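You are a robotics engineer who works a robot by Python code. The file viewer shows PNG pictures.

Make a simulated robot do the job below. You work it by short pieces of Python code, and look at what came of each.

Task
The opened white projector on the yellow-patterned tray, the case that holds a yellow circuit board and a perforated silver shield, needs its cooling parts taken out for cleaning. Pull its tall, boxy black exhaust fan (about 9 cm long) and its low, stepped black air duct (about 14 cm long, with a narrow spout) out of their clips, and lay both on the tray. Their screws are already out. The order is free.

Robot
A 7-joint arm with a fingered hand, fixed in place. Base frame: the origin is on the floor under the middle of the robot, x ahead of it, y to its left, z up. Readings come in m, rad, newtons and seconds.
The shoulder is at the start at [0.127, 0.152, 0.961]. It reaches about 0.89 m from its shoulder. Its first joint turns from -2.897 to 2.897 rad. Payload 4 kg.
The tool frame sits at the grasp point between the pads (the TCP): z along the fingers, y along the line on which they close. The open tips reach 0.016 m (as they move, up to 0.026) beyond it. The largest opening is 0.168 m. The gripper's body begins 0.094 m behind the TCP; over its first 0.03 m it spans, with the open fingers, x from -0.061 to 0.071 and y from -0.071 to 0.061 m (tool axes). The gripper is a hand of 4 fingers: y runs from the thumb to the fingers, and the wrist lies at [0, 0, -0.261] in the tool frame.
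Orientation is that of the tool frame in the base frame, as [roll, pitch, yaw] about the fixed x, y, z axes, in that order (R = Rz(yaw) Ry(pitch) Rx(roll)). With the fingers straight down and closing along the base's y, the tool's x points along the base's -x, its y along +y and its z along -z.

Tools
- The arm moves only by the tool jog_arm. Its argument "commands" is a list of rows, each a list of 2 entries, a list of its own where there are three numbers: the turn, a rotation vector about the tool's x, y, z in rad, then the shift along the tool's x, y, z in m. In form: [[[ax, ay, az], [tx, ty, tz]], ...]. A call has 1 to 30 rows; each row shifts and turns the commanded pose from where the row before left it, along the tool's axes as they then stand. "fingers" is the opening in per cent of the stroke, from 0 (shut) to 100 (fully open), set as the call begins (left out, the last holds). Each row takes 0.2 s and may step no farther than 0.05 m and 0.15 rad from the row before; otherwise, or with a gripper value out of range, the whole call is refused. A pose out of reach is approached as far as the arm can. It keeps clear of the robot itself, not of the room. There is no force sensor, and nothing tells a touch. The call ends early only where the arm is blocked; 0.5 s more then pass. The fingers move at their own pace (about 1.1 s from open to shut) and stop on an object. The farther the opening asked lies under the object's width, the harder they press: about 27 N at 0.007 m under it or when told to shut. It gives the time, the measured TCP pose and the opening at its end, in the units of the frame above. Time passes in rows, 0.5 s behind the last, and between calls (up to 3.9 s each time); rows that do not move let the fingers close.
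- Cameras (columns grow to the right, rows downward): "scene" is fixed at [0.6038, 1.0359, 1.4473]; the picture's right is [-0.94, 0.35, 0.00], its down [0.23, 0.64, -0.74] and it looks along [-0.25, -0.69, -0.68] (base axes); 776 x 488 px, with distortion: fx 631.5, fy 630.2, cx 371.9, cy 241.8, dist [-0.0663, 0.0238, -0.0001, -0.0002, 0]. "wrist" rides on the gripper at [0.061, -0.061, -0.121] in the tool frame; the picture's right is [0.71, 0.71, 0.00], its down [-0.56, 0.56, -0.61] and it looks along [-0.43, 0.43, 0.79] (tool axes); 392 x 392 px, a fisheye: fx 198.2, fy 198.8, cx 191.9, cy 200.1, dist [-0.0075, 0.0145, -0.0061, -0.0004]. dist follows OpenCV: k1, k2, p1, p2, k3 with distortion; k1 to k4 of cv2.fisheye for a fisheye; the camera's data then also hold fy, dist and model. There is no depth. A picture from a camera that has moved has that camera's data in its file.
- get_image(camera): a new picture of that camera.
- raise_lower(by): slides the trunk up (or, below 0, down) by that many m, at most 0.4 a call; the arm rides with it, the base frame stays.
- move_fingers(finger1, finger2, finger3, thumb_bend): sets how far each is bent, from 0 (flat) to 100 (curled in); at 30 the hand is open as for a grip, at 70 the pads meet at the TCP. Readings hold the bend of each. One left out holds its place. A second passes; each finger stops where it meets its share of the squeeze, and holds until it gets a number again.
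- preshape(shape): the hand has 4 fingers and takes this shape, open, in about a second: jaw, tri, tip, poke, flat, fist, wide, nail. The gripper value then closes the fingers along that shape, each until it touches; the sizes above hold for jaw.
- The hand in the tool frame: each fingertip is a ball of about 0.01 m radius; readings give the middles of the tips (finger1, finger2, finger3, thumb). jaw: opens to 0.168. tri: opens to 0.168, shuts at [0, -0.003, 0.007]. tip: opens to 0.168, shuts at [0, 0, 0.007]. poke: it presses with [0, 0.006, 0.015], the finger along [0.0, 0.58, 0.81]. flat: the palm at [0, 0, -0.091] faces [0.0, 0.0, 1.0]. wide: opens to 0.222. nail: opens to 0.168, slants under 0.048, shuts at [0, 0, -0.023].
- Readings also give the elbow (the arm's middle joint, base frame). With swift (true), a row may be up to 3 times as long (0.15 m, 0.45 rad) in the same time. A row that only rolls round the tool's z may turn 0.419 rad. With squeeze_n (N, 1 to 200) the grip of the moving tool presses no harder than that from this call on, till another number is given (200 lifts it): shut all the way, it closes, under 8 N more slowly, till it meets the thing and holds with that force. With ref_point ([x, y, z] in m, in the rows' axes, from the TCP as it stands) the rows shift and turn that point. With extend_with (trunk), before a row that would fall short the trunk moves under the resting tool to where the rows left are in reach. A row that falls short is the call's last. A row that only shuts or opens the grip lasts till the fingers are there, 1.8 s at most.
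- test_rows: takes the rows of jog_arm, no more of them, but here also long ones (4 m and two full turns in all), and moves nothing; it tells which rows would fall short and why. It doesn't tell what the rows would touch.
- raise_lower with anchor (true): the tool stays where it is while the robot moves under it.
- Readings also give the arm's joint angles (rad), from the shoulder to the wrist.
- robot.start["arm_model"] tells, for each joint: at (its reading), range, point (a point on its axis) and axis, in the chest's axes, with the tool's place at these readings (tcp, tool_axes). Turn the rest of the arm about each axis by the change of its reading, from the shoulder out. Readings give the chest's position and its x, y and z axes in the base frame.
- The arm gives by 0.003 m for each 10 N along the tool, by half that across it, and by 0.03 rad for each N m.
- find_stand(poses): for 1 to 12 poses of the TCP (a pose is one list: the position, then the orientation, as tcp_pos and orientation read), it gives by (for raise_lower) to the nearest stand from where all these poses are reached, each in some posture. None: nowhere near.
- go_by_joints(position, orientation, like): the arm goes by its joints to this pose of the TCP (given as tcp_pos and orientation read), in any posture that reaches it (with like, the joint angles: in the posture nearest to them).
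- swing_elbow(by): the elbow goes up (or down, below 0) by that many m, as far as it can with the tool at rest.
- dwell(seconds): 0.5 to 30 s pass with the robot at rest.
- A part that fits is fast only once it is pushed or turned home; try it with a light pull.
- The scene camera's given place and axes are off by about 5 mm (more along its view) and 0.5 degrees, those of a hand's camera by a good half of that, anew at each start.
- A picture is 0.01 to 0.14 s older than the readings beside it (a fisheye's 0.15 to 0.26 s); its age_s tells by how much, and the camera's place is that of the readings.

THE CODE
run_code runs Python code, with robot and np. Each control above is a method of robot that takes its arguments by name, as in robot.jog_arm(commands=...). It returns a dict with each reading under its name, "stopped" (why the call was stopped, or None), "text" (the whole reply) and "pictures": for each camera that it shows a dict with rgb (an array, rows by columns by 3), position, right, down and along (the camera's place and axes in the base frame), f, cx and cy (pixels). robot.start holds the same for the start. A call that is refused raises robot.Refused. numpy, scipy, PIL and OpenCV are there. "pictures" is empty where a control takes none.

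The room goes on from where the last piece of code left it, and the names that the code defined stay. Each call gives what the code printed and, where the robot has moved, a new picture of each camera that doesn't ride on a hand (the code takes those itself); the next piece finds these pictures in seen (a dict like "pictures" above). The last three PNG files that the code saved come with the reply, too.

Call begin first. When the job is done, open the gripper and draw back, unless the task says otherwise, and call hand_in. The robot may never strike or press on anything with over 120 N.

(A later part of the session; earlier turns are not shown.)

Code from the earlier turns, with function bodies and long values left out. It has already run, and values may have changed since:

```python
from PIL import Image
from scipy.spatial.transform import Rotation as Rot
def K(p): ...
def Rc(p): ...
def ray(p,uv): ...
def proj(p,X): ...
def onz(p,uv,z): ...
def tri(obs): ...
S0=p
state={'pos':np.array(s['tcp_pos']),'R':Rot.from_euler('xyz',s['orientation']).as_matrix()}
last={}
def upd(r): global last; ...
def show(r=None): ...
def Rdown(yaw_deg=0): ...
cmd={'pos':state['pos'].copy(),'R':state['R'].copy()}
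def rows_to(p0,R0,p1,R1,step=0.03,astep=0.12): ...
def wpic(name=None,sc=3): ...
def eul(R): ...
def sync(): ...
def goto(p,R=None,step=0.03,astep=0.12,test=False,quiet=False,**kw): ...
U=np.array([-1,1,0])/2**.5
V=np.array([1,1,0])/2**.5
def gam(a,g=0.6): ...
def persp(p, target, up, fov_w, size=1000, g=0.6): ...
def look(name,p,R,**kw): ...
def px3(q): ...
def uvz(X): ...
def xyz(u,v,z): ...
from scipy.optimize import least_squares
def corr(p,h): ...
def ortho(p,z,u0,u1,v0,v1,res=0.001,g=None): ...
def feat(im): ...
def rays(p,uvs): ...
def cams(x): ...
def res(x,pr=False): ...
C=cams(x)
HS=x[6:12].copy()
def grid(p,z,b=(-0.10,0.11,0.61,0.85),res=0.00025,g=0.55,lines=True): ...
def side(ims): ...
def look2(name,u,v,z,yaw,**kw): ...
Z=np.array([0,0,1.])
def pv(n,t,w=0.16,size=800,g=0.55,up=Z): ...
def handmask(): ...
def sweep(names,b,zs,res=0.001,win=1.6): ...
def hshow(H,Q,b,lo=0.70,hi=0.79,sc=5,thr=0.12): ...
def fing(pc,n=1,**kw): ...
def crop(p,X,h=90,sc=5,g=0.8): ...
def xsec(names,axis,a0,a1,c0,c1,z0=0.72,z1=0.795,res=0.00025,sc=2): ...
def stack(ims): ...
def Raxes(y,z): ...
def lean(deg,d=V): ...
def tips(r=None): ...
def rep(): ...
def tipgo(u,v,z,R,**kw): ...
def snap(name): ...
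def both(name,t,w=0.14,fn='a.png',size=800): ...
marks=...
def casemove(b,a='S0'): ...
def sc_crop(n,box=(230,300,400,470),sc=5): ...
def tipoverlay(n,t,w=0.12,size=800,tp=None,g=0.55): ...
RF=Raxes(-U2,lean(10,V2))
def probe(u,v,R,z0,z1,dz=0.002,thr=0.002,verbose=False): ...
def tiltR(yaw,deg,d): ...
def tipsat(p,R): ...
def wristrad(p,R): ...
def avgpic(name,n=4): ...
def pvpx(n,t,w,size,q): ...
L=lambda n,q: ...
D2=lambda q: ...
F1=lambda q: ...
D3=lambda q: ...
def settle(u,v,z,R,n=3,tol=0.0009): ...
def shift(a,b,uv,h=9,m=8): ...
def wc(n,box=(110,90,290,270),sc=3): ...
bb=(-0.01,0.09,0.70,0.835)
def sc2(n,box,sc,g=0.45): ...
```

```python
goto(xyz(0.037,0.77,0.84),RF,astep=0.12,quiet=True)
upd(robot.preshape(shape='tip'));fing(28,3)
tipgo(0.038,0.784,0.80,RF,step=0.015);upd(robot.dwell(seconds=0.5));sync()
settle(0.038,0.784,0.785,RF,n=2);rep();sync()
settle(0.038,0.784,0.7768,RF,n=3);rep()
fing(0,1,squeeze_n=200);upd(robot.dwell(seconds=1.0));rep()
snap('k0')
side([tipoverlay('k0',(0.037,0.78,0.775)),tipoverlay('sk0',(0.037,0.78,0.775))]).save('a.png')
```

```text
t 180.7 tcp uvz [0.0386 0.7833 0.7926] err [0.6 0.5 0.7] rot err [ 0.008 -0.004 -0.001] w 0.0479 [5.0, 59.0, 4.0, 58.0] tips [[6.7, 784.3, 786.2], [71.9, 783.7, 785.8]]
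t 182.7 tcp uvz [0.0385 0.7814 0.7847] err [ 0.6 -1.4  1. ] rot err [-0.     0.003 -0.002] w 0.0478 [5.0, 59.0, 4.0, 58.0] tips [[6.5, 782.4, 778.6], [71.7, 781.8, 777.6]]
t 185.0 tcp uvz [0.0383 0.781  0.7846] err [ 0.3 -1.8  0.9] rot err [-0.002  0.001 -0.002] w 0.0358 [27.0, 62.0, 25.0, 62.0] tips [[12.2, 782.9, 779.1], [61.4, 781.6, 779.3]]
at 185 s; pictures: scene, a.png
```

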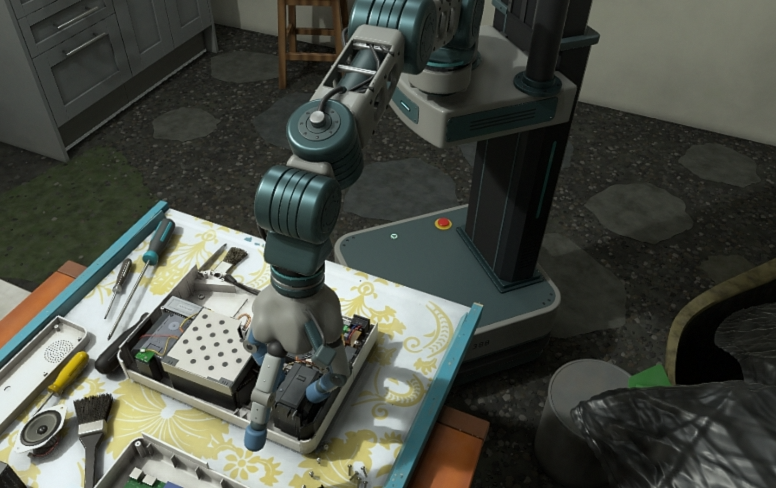

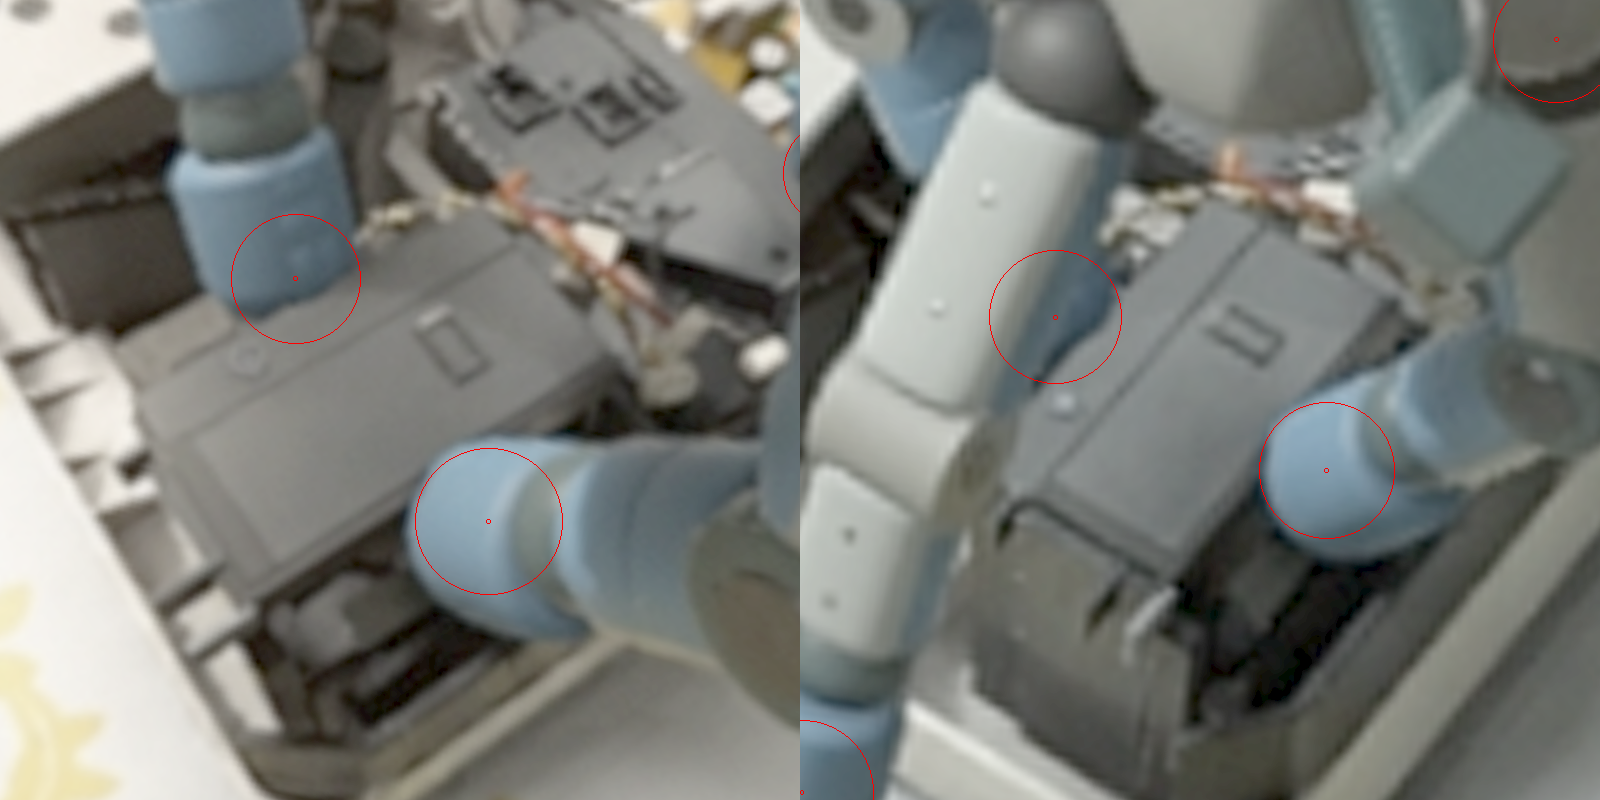

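```python
fing(0,2,squeeze_n=2);upd(robot.dwell(seconds=1.0));rep()
sync();p1=cmd['pos'].copy()
for dz in [0.002,0.004]:
    goto(p1-Z*dz,quiet=True);rep()
fing(0,2,squeeze_n=200);upd(robot.dwell(seconds=1.0));rep()
snap('k0')
side([tipoverlay('k0',(0.037,0.78,0.775)),tipoverlay('sk0',(0.037,0.78,0.775))]).save('a.png')
```

```text
t 186.9 tcp uvz [0.0383 0.781  0.7844] err [ 0.3 -1.8  0.7] rot err [-0.002  0.001 -0.002] w 0.0358 [14.0, 62.0, 14.0, 62.0] tips [[11.8, 783.5, 778.4], [64.3, 782.0, 778.3]]
t 187.3 tcp uvz [0.0386 0.7809 0.7839] err [ 0.4 -0.1  1.5] rot err [-0.     0.002  0.   ] w 0.0364 [12.0, 61.0, 13.0, 62.0] tips [[11.1, 781.6, 778.5], [64.6, 781.9, 777.8]]
t 187.8 tcp uvz [0.0383 0.7823 0.7839] err [0.  1.3 3.5] rot err [-0.     0.003  0.   ] w 0.0367 [13.0, 61.0, 13.0, 62.0] tips [[10.7, 783.0, 778.5], [64.3, 783.3, 777.8]]
t 189.6 tcp uvz [0.0384 0.7821 0.7838] err [0.1 1.1 3.4] rot err [-0.003 -0.001  0.001] w 0.0365 [27.0, 62.0, 27.0, 62.0] tips [[12.2, 783.7, 777.7], [63.1, 782.8, 777.5]]
at 190 s; pictures: scene, a.png
```

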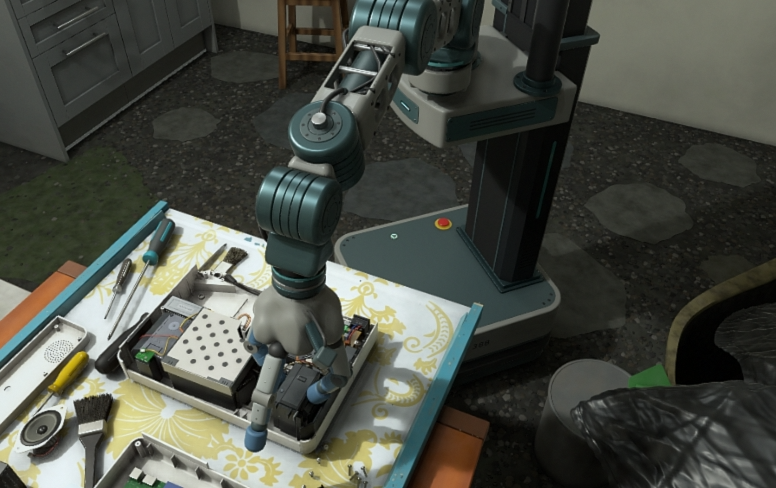

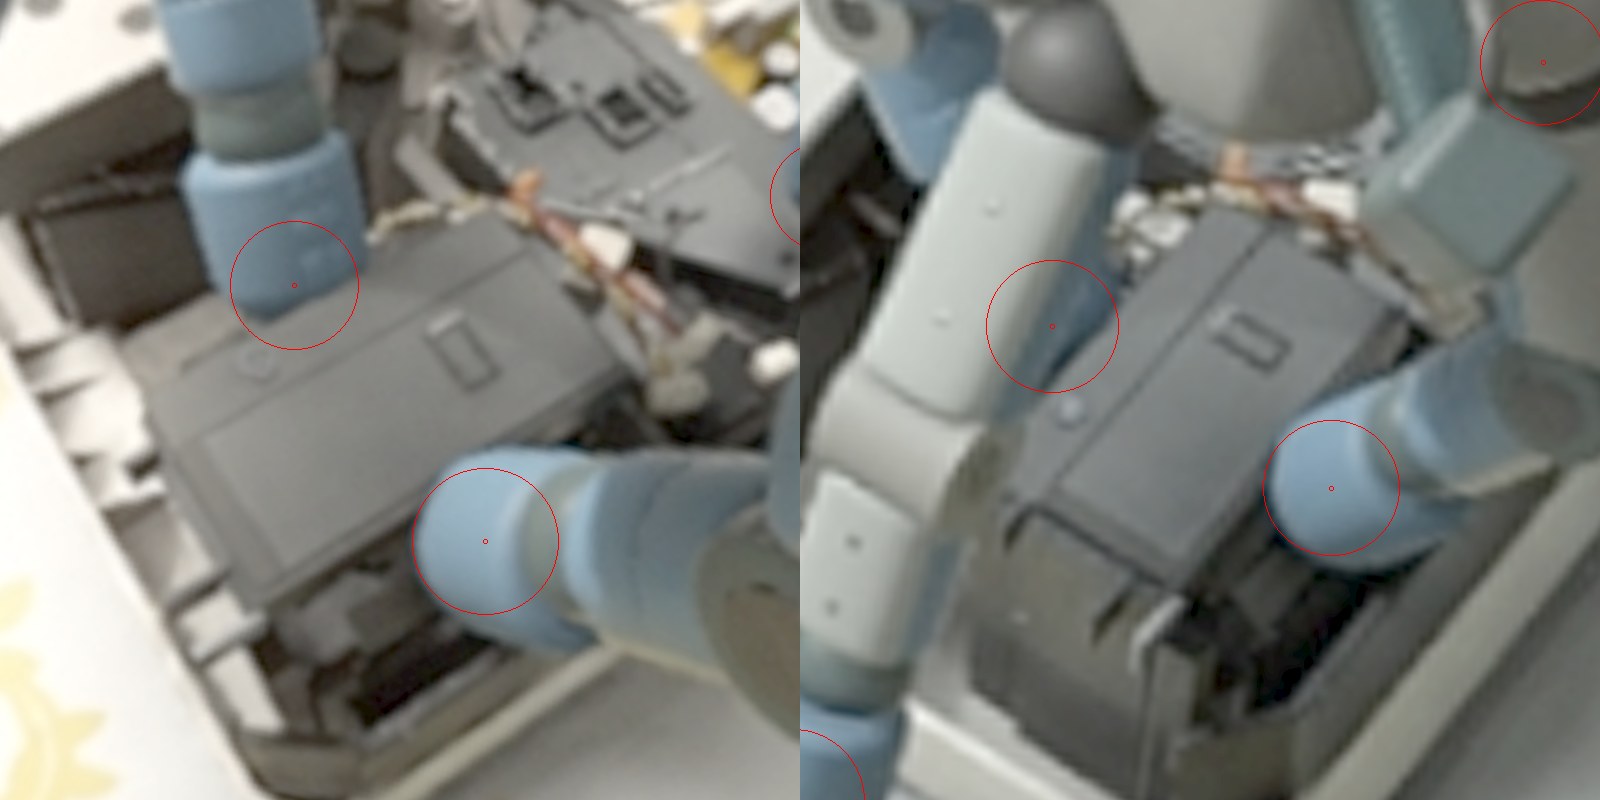

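```python
cnt=[0]
def check(ref='k0',spots=((200,178,7),(165,195,9),(185,160,7))):
    cnt[0]+=1;n='m%d'%cnt[0];snap(n)
    print('  uvz',np.round(uvz(state['pos'])*1000,1),'err',np.round((uvz(state['pos'])-uvz(cmd['pos']))*1000,1),'w',last['width'],'inhand',[shift(ref,n,q[:2],q[2],5) for q in spots],'case',shift('s'+ref,'s'+n,(312,450),5),shift('s'+ref,'s'+n,marks['corner_nearR']))
    return n
for u,v,z in [(0.038,0.7815,0.786),(0.037,0.7815,0.792),(0.036,0.7815,0.798),(0.035,0.782,0.802),(0.033,0.7825,0.803),(0.031,0.783,0.804)]:
    goto(xyz(u,v,z),quiet=True,step=0.003);upd(robot.dwell(seconds=0.5));n=check()
    if last['width']<0.03:break
side([wc('k0',sc=4),wc(n,sc=4)]).save('a.png');side([sc_crop(k,(255,335,345,455),7) for k in['sk0','s'+n]]).save('b.png')
```

```text
uvz [ 39.  783.3 786.7] err [1.  1.8 0.7] w 0.0367 inhand [(0.0, 0.0, 0.98), (-0.25, 0.25, 0.97), (0.0, -0.25, 0.99)] case (0.0, 0.0, 1.0) (0.0, 0.0, 1.0)
  uvz [ 38.2 781.9 792.3] err [1.2 0.4 0.3] w 0.0367 inhand [(-0.75, 0.5, 0.98), (-0.5, 0.25, 0.95), (0.0, -0.25, 0.99)] case (0.0, 0.0, 1.0) (0.0, 0.0, 1.0)
  uvz [ 38.1 782.6 797.9] err [ 2.1  1.1 -0.1] w 0.0363 inhand [(-0.5, 0.5, 0.98), (-0.5, 0.25, 0.97), (0.0, -0.5, 0.98)] case (0.0, 0.0, 1.0) (0.0, 0.0, 1.0)
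  uvz [ 36.3 782.9 802.4] err [1.3 0.9 0.4] w 0.0359 inhand [(0.0, -0.25, 0.98), (-0.25, 0.0, 0.97), (0.0, -0.75, 0.96)] case (0.0, 0.0, 1.0) (0.0, 0.0, 1.0)
  uvz [ 35.6 782.8 803.2] err [2.6 0.3 0.2] w 0.0358 inhand [(-0.25, -0.25, 0.98), (-0.5, 0.0, 0.95), (0.0, -1.25, 0.89)] case (0.0, 0.0, 1.0) (0.0, 0.0, 1.0)
  uvz [ 34.2 783.2 803.3] err [ 3.2  0.2 -0.7] w 0.0358 inhand [(-1.0, 0.0, 0.98), (-0.25, -0.25, 0.98), (0.0, -1.25, 0.88)] case (0.0, 0.0, 1.0) (0.0, 0.0, 1.0)
at 198 s; pictures: scene, a.png, b.png
```

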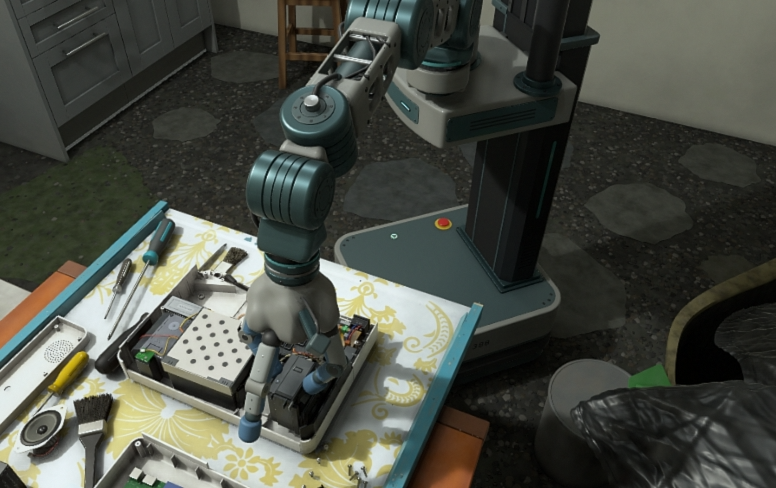

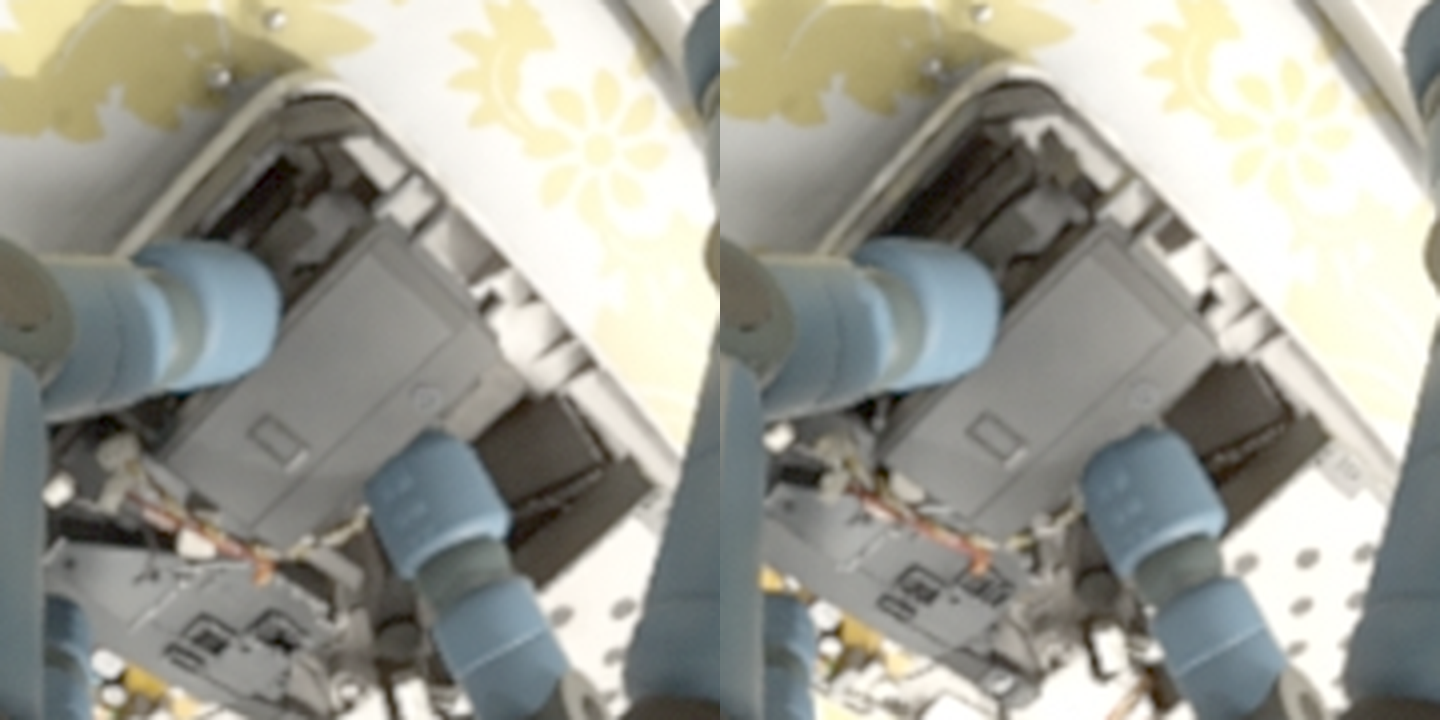

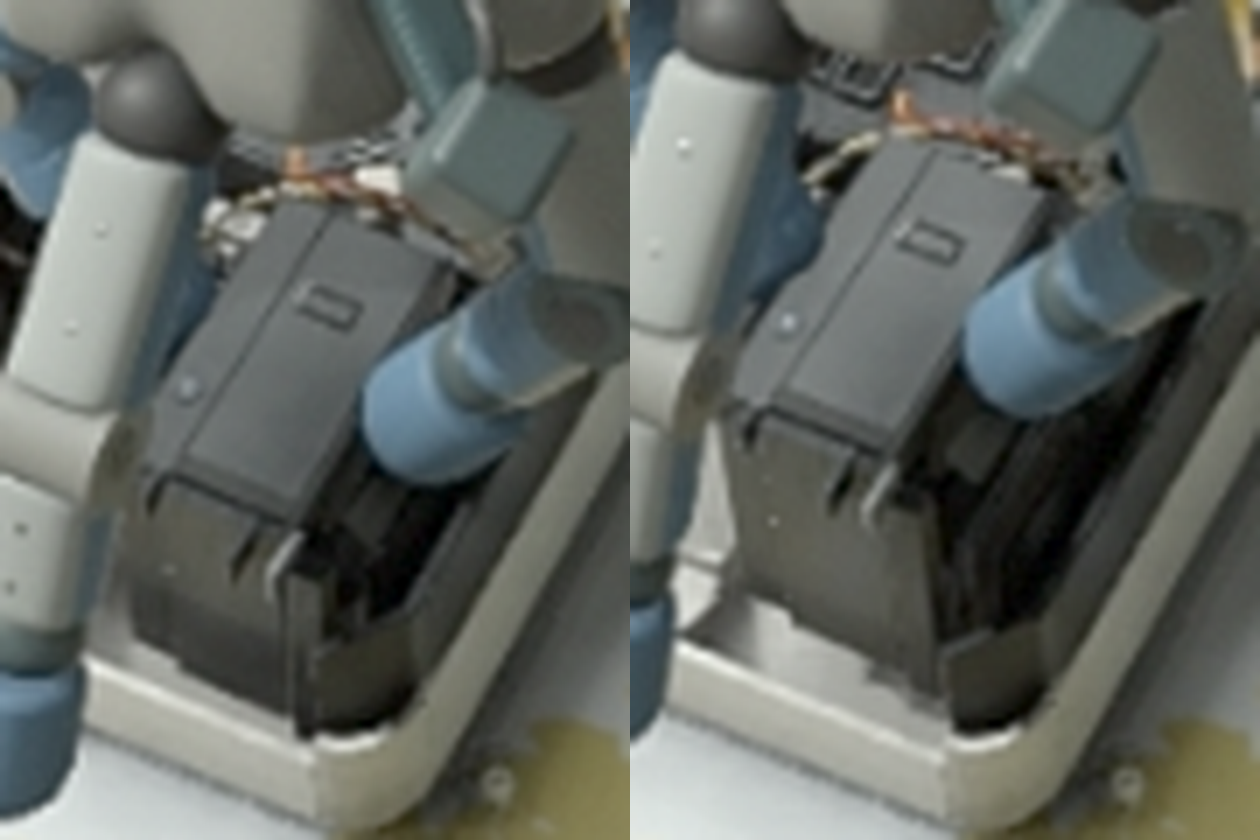

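```python
snap('k1')
def slipped(ref,n,thr=1.3):
    a=[shift(ref,n,q[:2],q[2],5) for q in ((200,178,7),(165,195,9))];return max(np.hypot(x[0],x[1]) for x in a)>thr
for u,v,z in [(0.0285,0.7835,0.804),(0.0285,0.7835,0.8065),(0.0285,0.7835,0.809),(0.0285,0.7835,0.8115),(0.0285,0.7835,0.814),(0.0285,0.7835,0.8165),(0.0285,0.7835,0.819)]:
    goto(xyz(u,v,z),quiet=True,step=0.003);upd(robot.dwell(seconds=0.5));n=check('k1')
    if last['width']<0.0345 or slipped('k1',n) or (state['pos']-cmd['pos'])[2]<-0.0025: print('halt');break
side([wc('k1',sc=4),wc(n,sc=4)]).save('a.png');side([sc_crop(k,(255,325,345,455),7) for k in['sk1','s'+n]]).save('b.png')
```

```text
uvz [ 33.6 783.1 804. ] err [ 5.1 -0.4  0. ] w 0.0356 inhand [(-0.25, -0.25, 0.98), (-0.25, -0.25, 0.99), (-0.25, -0.25, 0.99)] case (0.0, 0.0, 1.0) (0.0, 0.0, 1.0)
  uvz [ 34.  783.1 805.5] err [ 5.5 -0.4 -1. ] w 0.0356 inhand [(-0.25, 0.0, 0.97), (-0.75, 0.0, 0.97), (-0.25, 0.0, 0.99)] case (0.0, 0.0, 1.0) (0.0, 0.0, 1.0)
  uvz [ 33.4 783.  808.2] err [ 4.9 -0.5 -0.8] w 0.0356 inhand [(0.0, -0.25, 0.98), (-0.25, -0.25, 0.98), (0.0, -0.25, 0.99)] case (0.0, 0.0, 1.0) (0.0, 0.0, 1.0)
  uvz [ 34.  783.8 809.2] err [ 5.5  0.3 -2.3] w 0.0356 inhand [(0.0, -0.25, 0.98), (-0.75, 0.0, 0.98), (0.0, -0.25, 0.99)] case (-0.75, 0.0, 1.0) (-0.5, 0.0, 0.99)
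  uvz [ 33.4 783.4 813.1] err [ 4.9 -0.1 -0.9] w 0.0356 inhand [(0.0, -0.5, 0.98), (-0.75, 0.0, 0.98), (0.0, 0.0, 0.99)] case (-0.75, 0.0, 1.0) (-0.5, 0.0, 0.99)
  uvz [ 34.4 783.1 815.2] err [ 5.9 -0.4 -1.3] w 0.0356 inhand [(0.0, -0.25, 0.98), (-0.75, 0.0, 0.97), (0.0, -0.25, 0.99)] case (-0.75, 0.0, 1.0) (-0.5, 0.0, 0.99)
  uvz [ 28.9 783.7 816. ] err [ 0.4  0.2 -3. ] w 0.0355 inhand [(2.75, -1.0, 0.87), (-0.5, 0.0, 0.98), (0.25, 0.75, 0.96)] case (-6.5, 2.5, 0.98) (-2.5, 3.0, 0.98)
halt
at 205 s; pictures: scene, a.png, b.png
```

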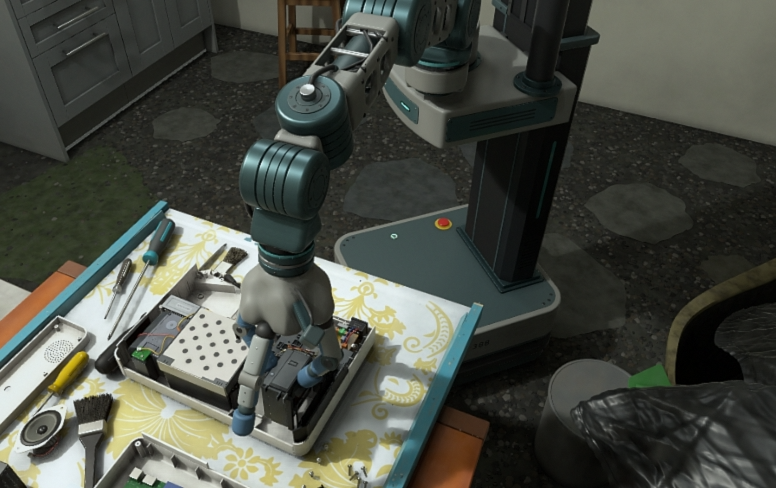

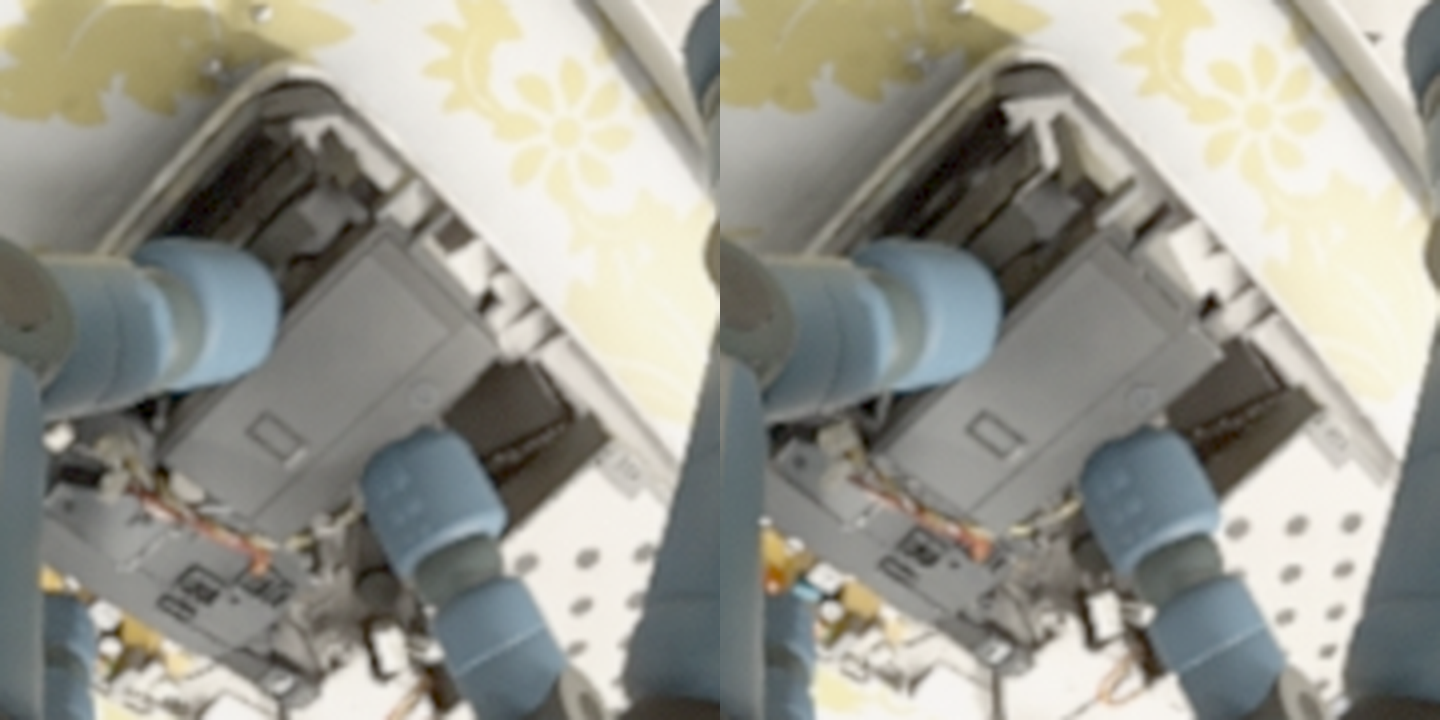

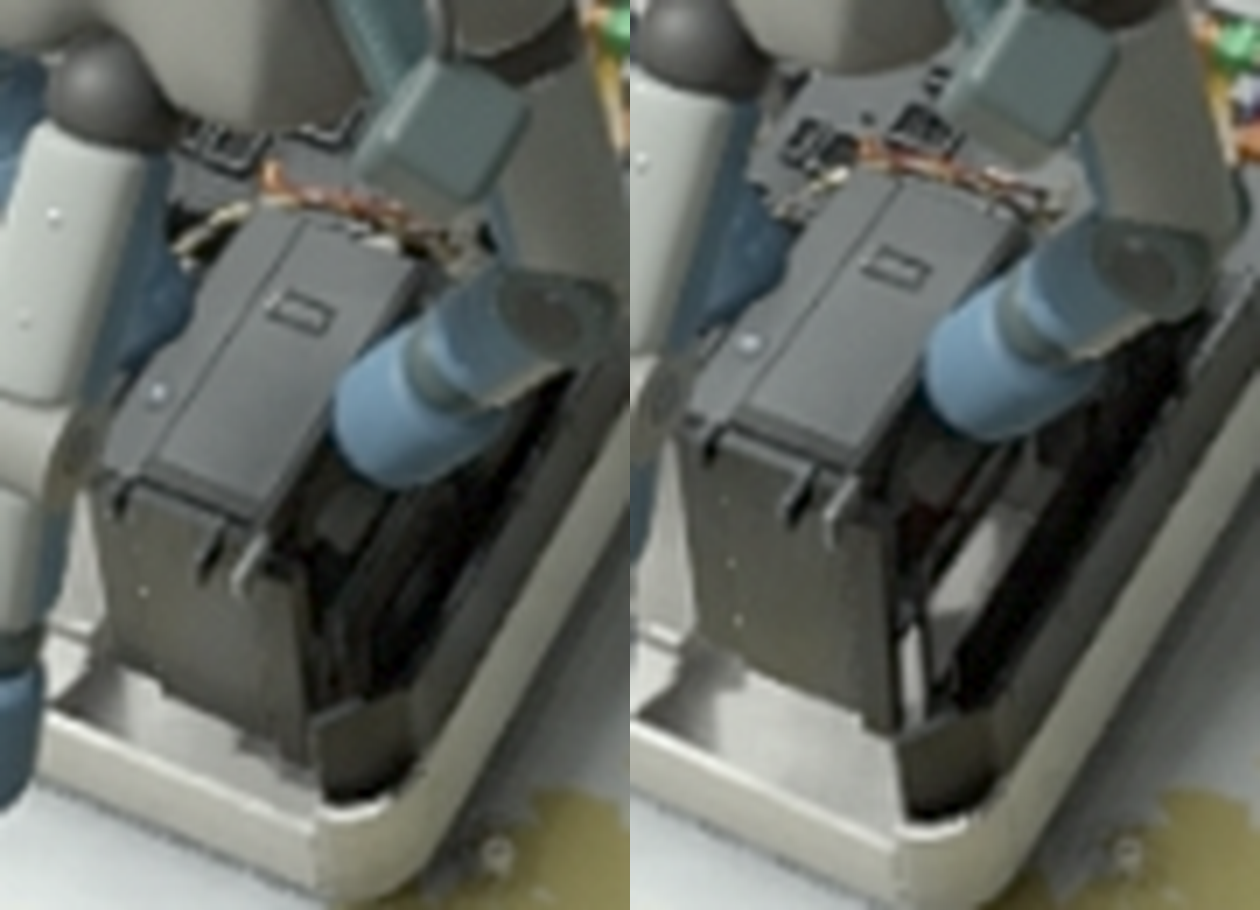

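```python
avgpic('n0',6)
ss=[robot.get_image(camera='scene')['pictures']['scene'] for i in range(6)];sc=dict(ss[-1]);sc['rgb']=np.mean([x['rgb'] for x in ss],0).round().astype(np.uint8);C['sn0']=corr(sc,HS)
C['S0']=corr(S0,HS)
def casepose(n,verbose=True):
    # landmarks on fixed parts, (u,v,z) in the start picture
    lm=[((309,447),0.728),((366,324),0.742),((145,357),0.765),((205,275),0.735),((345,327),0.74),((180,305),0.765),((228,382),0.78),((170,362),0.78),((312,316),0.74),((127,365),0.73),((262,293),0.73),((203,313),0.78),((325,322),0.74),((243,420),0.728)]
    P=[];Q_=[]
    for q,z in lm:
        s_=shift('S0',n,q,6,10)
        if s_[2]>0.85: P.append(onz(C['S0'],q,z));Q_.append(np.array(q)+s_[:2])
    P=np.array(P);Q_=np.array(Q_);c=xyz(-0.08,0.72,0.702)
    def f(x,full): 
        rv=x[3]*Z+(x[4]*U+x[5]*V if full else 0);t=x[0]*U+x[1]*V+(x[2]*Z if full else 0)
        return np.r_[(proj(C['S0'],(P-c)@Rot.from_rotvec(rv).as_matrix().T+c+t)-Q_).ravel(),x*1e-2]
    for full in (False,True):
        s_=least_squares(f,np.zeros(6),args=(full,),loss='soft_l1',f_scale=0.3,x_scale=0.01)
        print('full' if full else 'planar',len(P),'t(mm)',np.round(s_.x[:3]*1000,1),'rot(deg) z,U,V',np.round(np.degrees(s_.x[3:]),2),'rms',round(float(np.sqrt(np.mean(s_.fun[:-6]**2))),2))
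        if not full: out=s_.x
    return out
casepose('sn0');casepose('sk1')
sc2('sn0',(250,325,360,460),9).save('a.png')
pv('n0',(0.04,0.775,0.78),0.13,1100,0.42).save('b.png')
```

```text
planar 10 t(mm) [-3.9  2.9  0. ] rot(deg) z,U,V [-1.75  0.    0.  ] rms 0.13
full 10 t(mm) [-3.5  3.3  0.5] rot(deg) z,U,V [-1.77 -0.06  0.09] rms 0.12
planar 10 t(mm) [-0.6  0.2  0. ] rot(deg) z,U,V [-0.17  0.    0.  ] rms 0.13
full 10 t(mm) [-0.6  0.1 -0.3] rot(deg) z,U,V [-0.18 -0.07  0.07] rms 0.12
at 205 s; pictures: a.png, b.png
```

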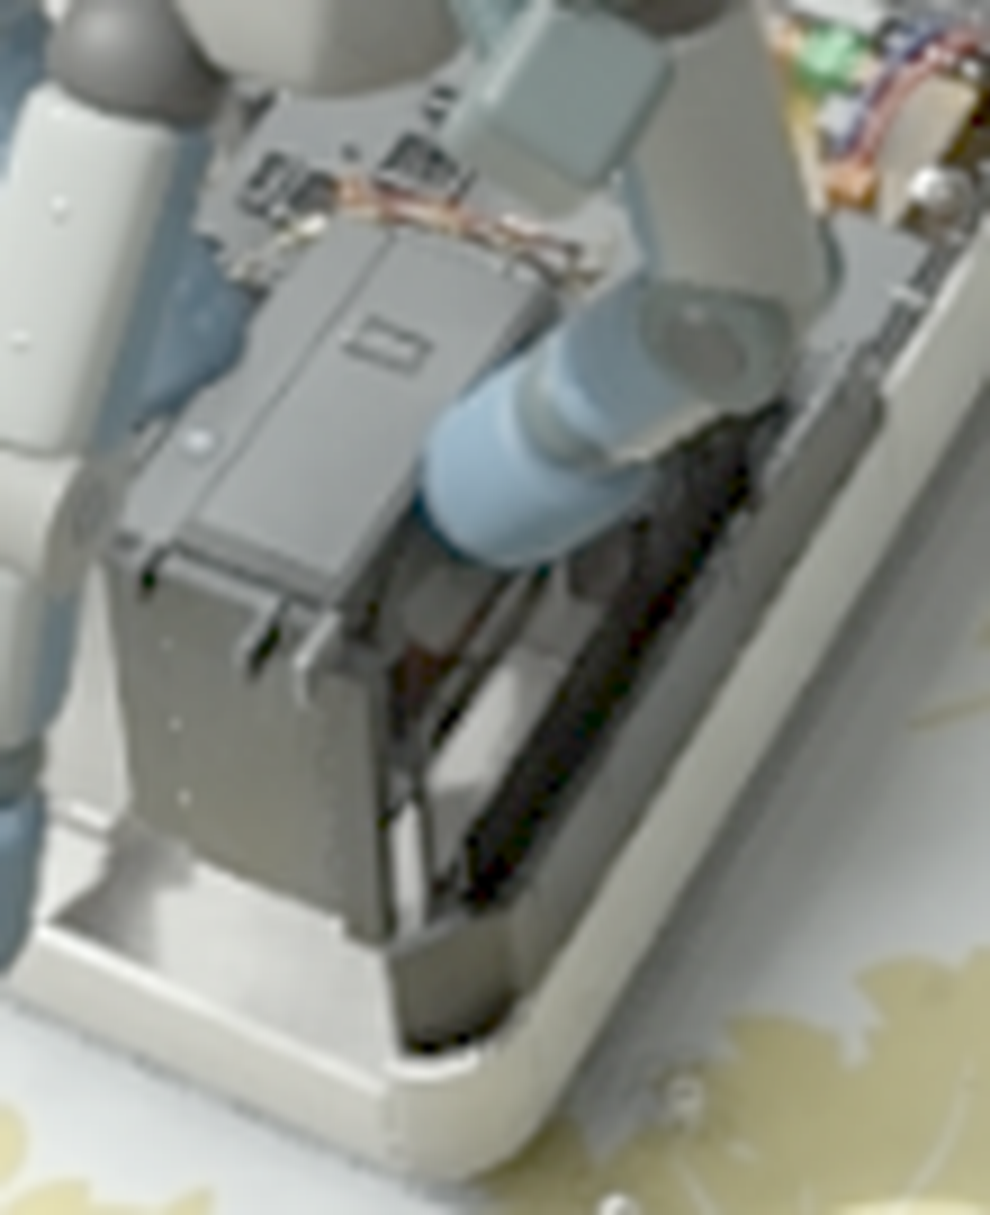

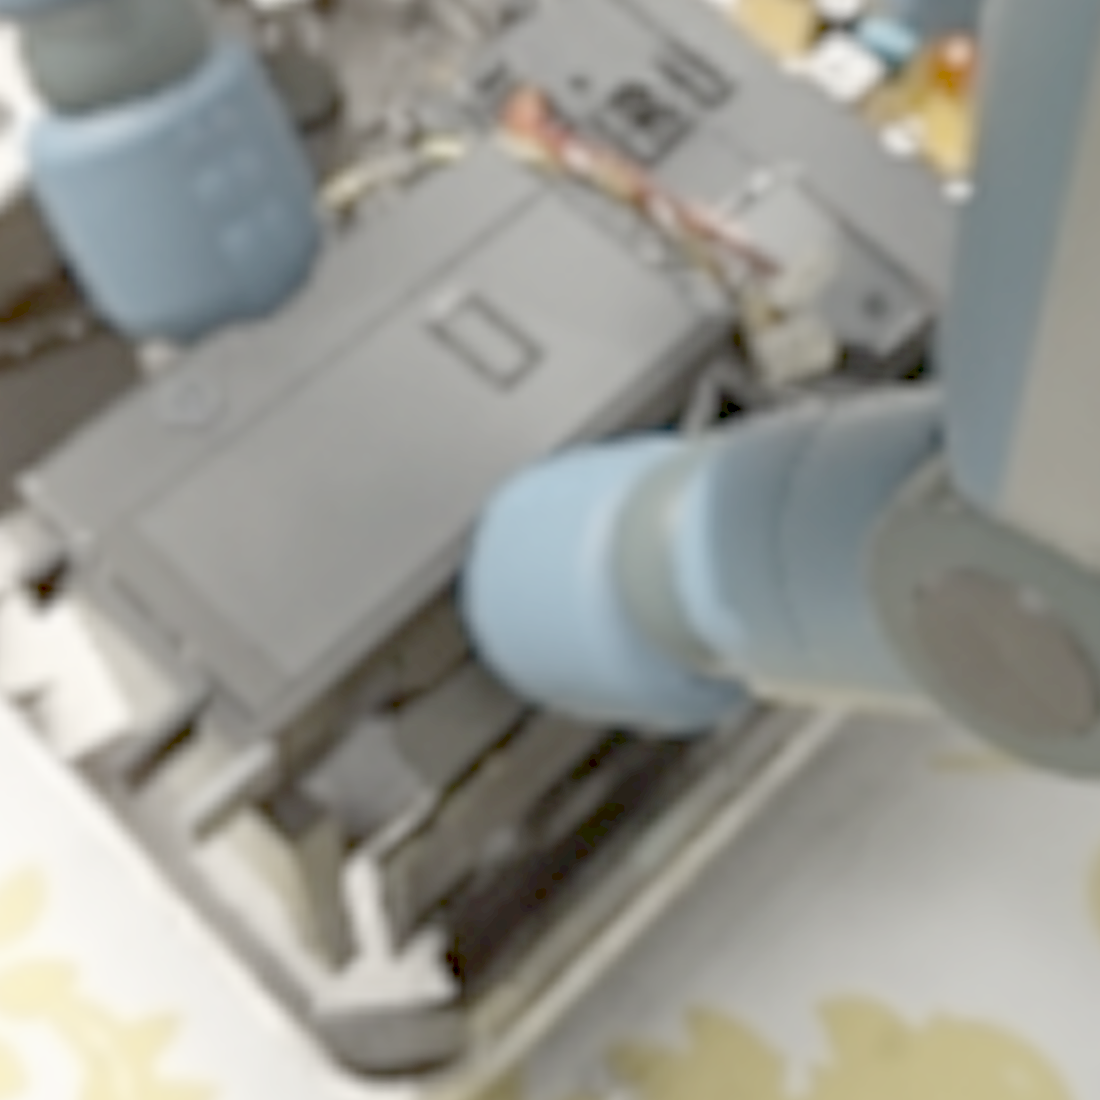

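```python
Wn=lambda q:pvpx('n0',(0.04,0.775,0.78),0.13,1100,q)
Sn=lambda q:(C['sn0'],(250+(q[0]+.5)/9-.5,325+(q[1]+.5)/9-.5))
for k,o in {'clip':[Wn((487,340)),Sn((388,345))],'dimple':[Wn((190,403)),Sn((198,440))],'lip far':[Wn((255,738)),Sn((325,603))],'lip near':[Wn((728,315)),Sn((556,295))],
 'rib tip':[Wn((197,828)),Sn((302,690))],'orange':[Wn((520,103)),Sn((347,190))],'wall bottom R':[Wn((330,985)),Sn((385,940))],'slat':[Wn((440,790)),Sn((440,660))],'lowslat':[Wn((378,860)),Sn((420,770))]}.items():
    X,e=tri(o);print(k,np.round(uvz(X)*1000,1),e)
print(last['text'])
side([pv(n,(0.03,0.745,0.775),0.09,560,0.42) for n in['k0','k1','n0']]).save('a.png')
side([pv(n,(0.02,0.74,0.75),0.08,560,0.42) for n in['B2','F3','J2']]).save('b.png')
```

```text
clip [ 30.5 773.6 814. ] [0.0009, 0.0009]
dimple [ 16.6 799.7 817.1] [0.0009, 0.0009]
lip far [ 46.8 817.  820.3] [0.0006, 0.0006]
lip near [ 34.6 737.1 782.2] [0.0006, 0.0006]
rib tip [ 47.  825.4 812.1] [0.001, 0.001]
orange [ 11.5 751.  812.8] [0.0013, 0.0013]
wall bottom R [ 55.1 826.8 757. ] [0.0009, 0.0009]
slat [ 56.  806.1 797.6] [0.0005, 0.0005]
lowslat [ 54.3 813.7 780.7] [0.0018, 0.0018]
clock: 205.1
tcp_pos: [0.5337, 0.5746, 0.816]
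orientation: [-3.138, -0.168, 0.798]
width: 0.0355
shape: tip
bend: [27.0, 63.0, 27.0, 62.0]
fingertips: [[0.098, 0.0001, 0.0049], [0.0006, 0.0248, 0.0044], [-0.0974, -0.0003, 0.0055], [0.0003, -0.0241, 0.0047]]
joint angles: [-1.049, 0.211, 1.133, 0.717, 0.007, 1.122, 1.604]
elbow: [0.3105, 0.3312, 1.1165]
trunk travel left (down, up): [-0.525, 0.065]
chest position: [0.0004, 0.002, 1.0402]
chest axes: [[1.0, -0.0004, -0.0004], [0.0004, 1.0, -0.0007], [0.0004, 0.0007, 1.0]]
at 205 s; pictures: a.png, b.png
```

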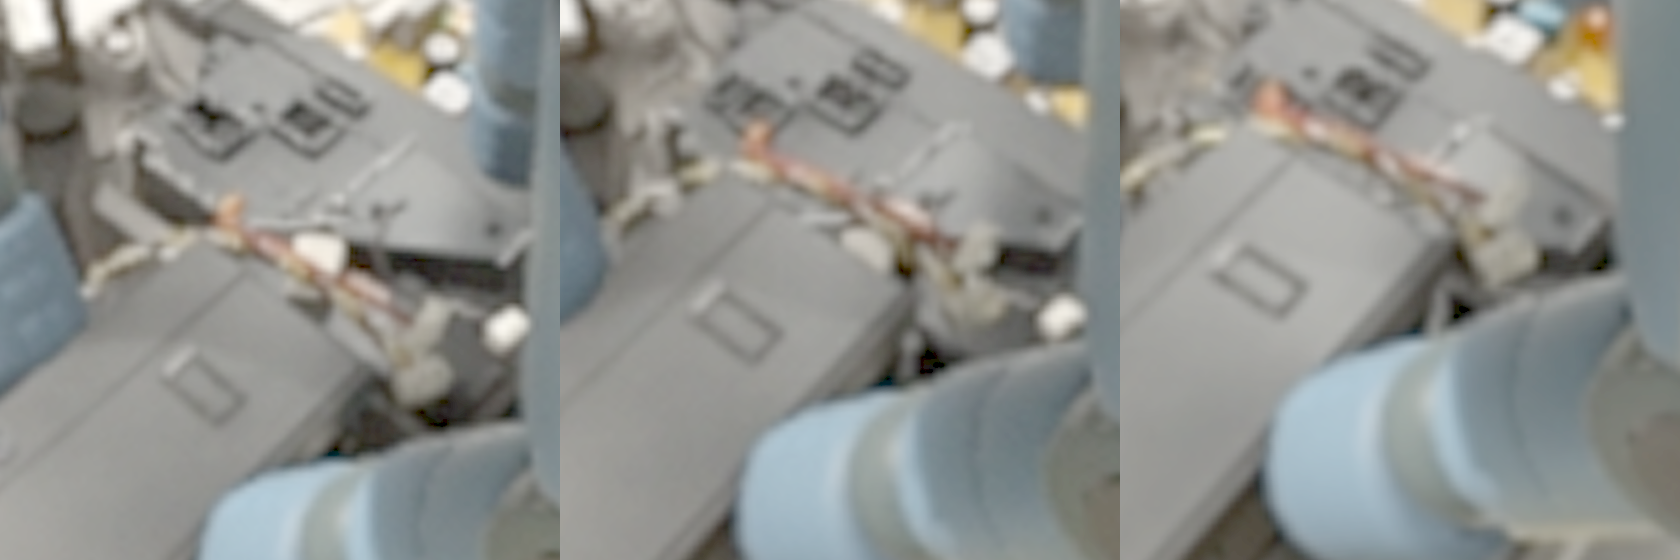

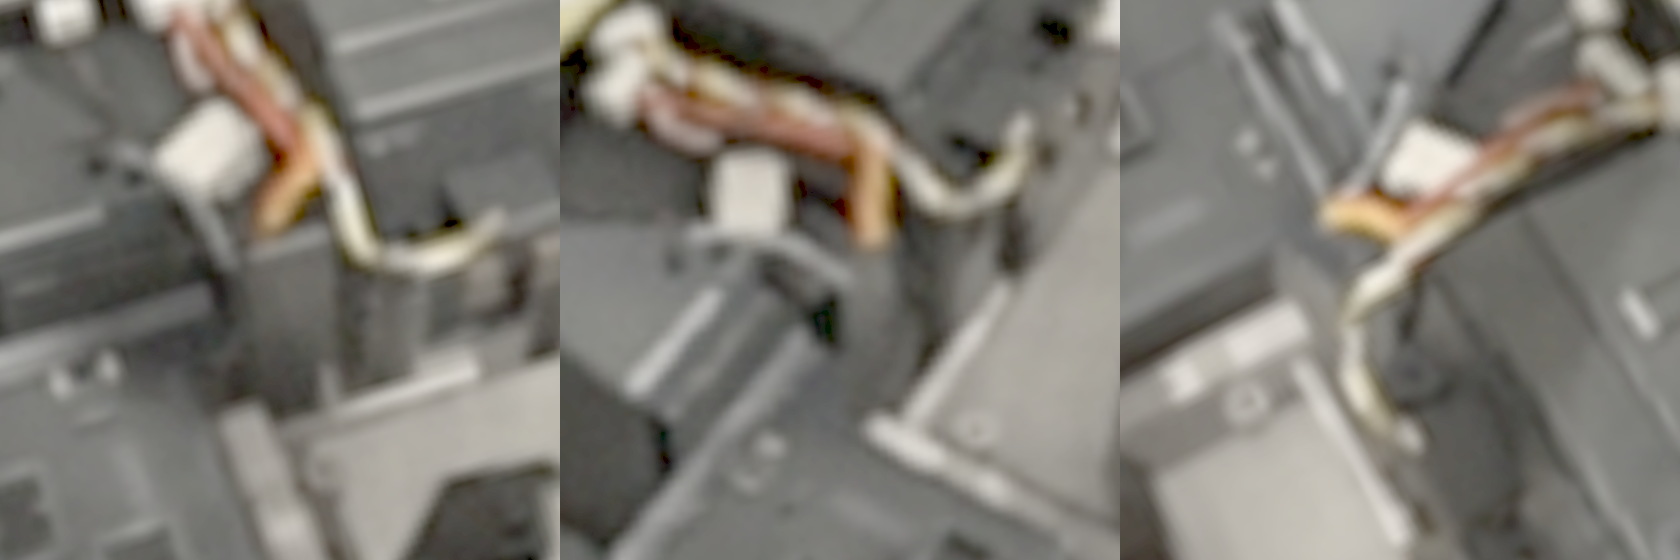

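```python
def caseshift(ref,n): return [shift(ref,n,q,h,6)[:2] for q,h in(((306,452),5),((364,327),9),((133,370),9))]
def check(ref,spots=((200,178,7),(165,195,9))):
    cnt[0]+=1;n='m%d'%cnt[0];snap(n);cs=caseshift('s'+ref,'s'+n)
    print('  uvz',np.round(uvz(state['pos'])*1000,1),'err',np.round((uvz(state['pos'])-uvz(cmd['pos']))*1000,1),'w',last['width'],'inhand',[shift(ref,n,q[:2],q[2],5) for q in spots],'case',cs)
    return n,max(np.hypot(*c) for c in cs)
for u,v,z in [(0.0295,0.7835,0.815),(0.0295,0.7835,0.8115),(0.0295,0.7865,0.8115),(0.0295,0.7895,0.8115),(0.0295,0.7925,0.8115),(0.0295,0.7955,0.8115)]:
    goto(xyz(u,v,z),quiet=True,step=0.003);upd(robot.dwell(seconds=0.5));n,cm=check('n0')
    e=uvz(state['pos'])-uvz(cmd['pos'])
    if last['width']<0.0345 or cm>1.0 or abs(e[1])>0.0035: print('halt');break
side([wc('n0',sc=4),wc(n,sc=4)]).save('a.png');side([sc2(k,(250,325,345,460),7,0.55) for k in['sn0','s'+n]]).save('b.png')
```

```text
uvz [ 30.8 784.  815.3] err [1.3 0.5 0.3] w 0.0356 inhand [(-0.25, 0.0, 0.98), (0.0, 0.0, 1.0)] case [(0.0, 0.0), (0.0, 0.0), (0.0, 0.0)]
  uvz [ 31.5 782.6 812.2] err [ 2.  -0.9  0.7] w 0.0356 inhand [(-0.25, 0.0, 0.97), (0.0, 0.0, 1.0)] case [(0.0, 0.0), (0.0, 0.0), (0.0, 0.0)]
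  uvz [ 32.1 785.5 810.3] err [ 2.6 -1.  -1.2] w 0.0356 inhand [(-0.5, 0.0, 0.96), (0.0, 0.0, 1.0)] case [(0.0, 0.0), (0.0, 0.0), (0.0, 0.0)]
  uvz [ 32.2 789.8 809.7] err [ 2.7  0.3 -1.8] w 0.0356 inhand [(-0.75, 0.5, 0.95), (0.25, 0.0, 1.0)] case [(0.0, 0.0), (0.0, 0.0), (0.0, 0.0)]
  uvz [ 31.  793.2 810.3] err [ 1.5  0.7 -1.2] w 0.0356 inhand [(-0.75, 0.0, 0.93), (0.25, 0.0, 1.0)] case [(0.0, 0.0), (0.0, 0.0), (0.0, 0.0)]
  uvz [ 30.5 794.9 811.2] err [ 1.  -0.6 -0.3] w 0.0357 inhand [(0.0, -0.75, 0.85), (0.25, 0.0, 0.99)] case [(0.0, 0.0), (0.0, 0.0), (0.0, 0.0)]
at 213 s; pictures: scene, a.png, b.png
```

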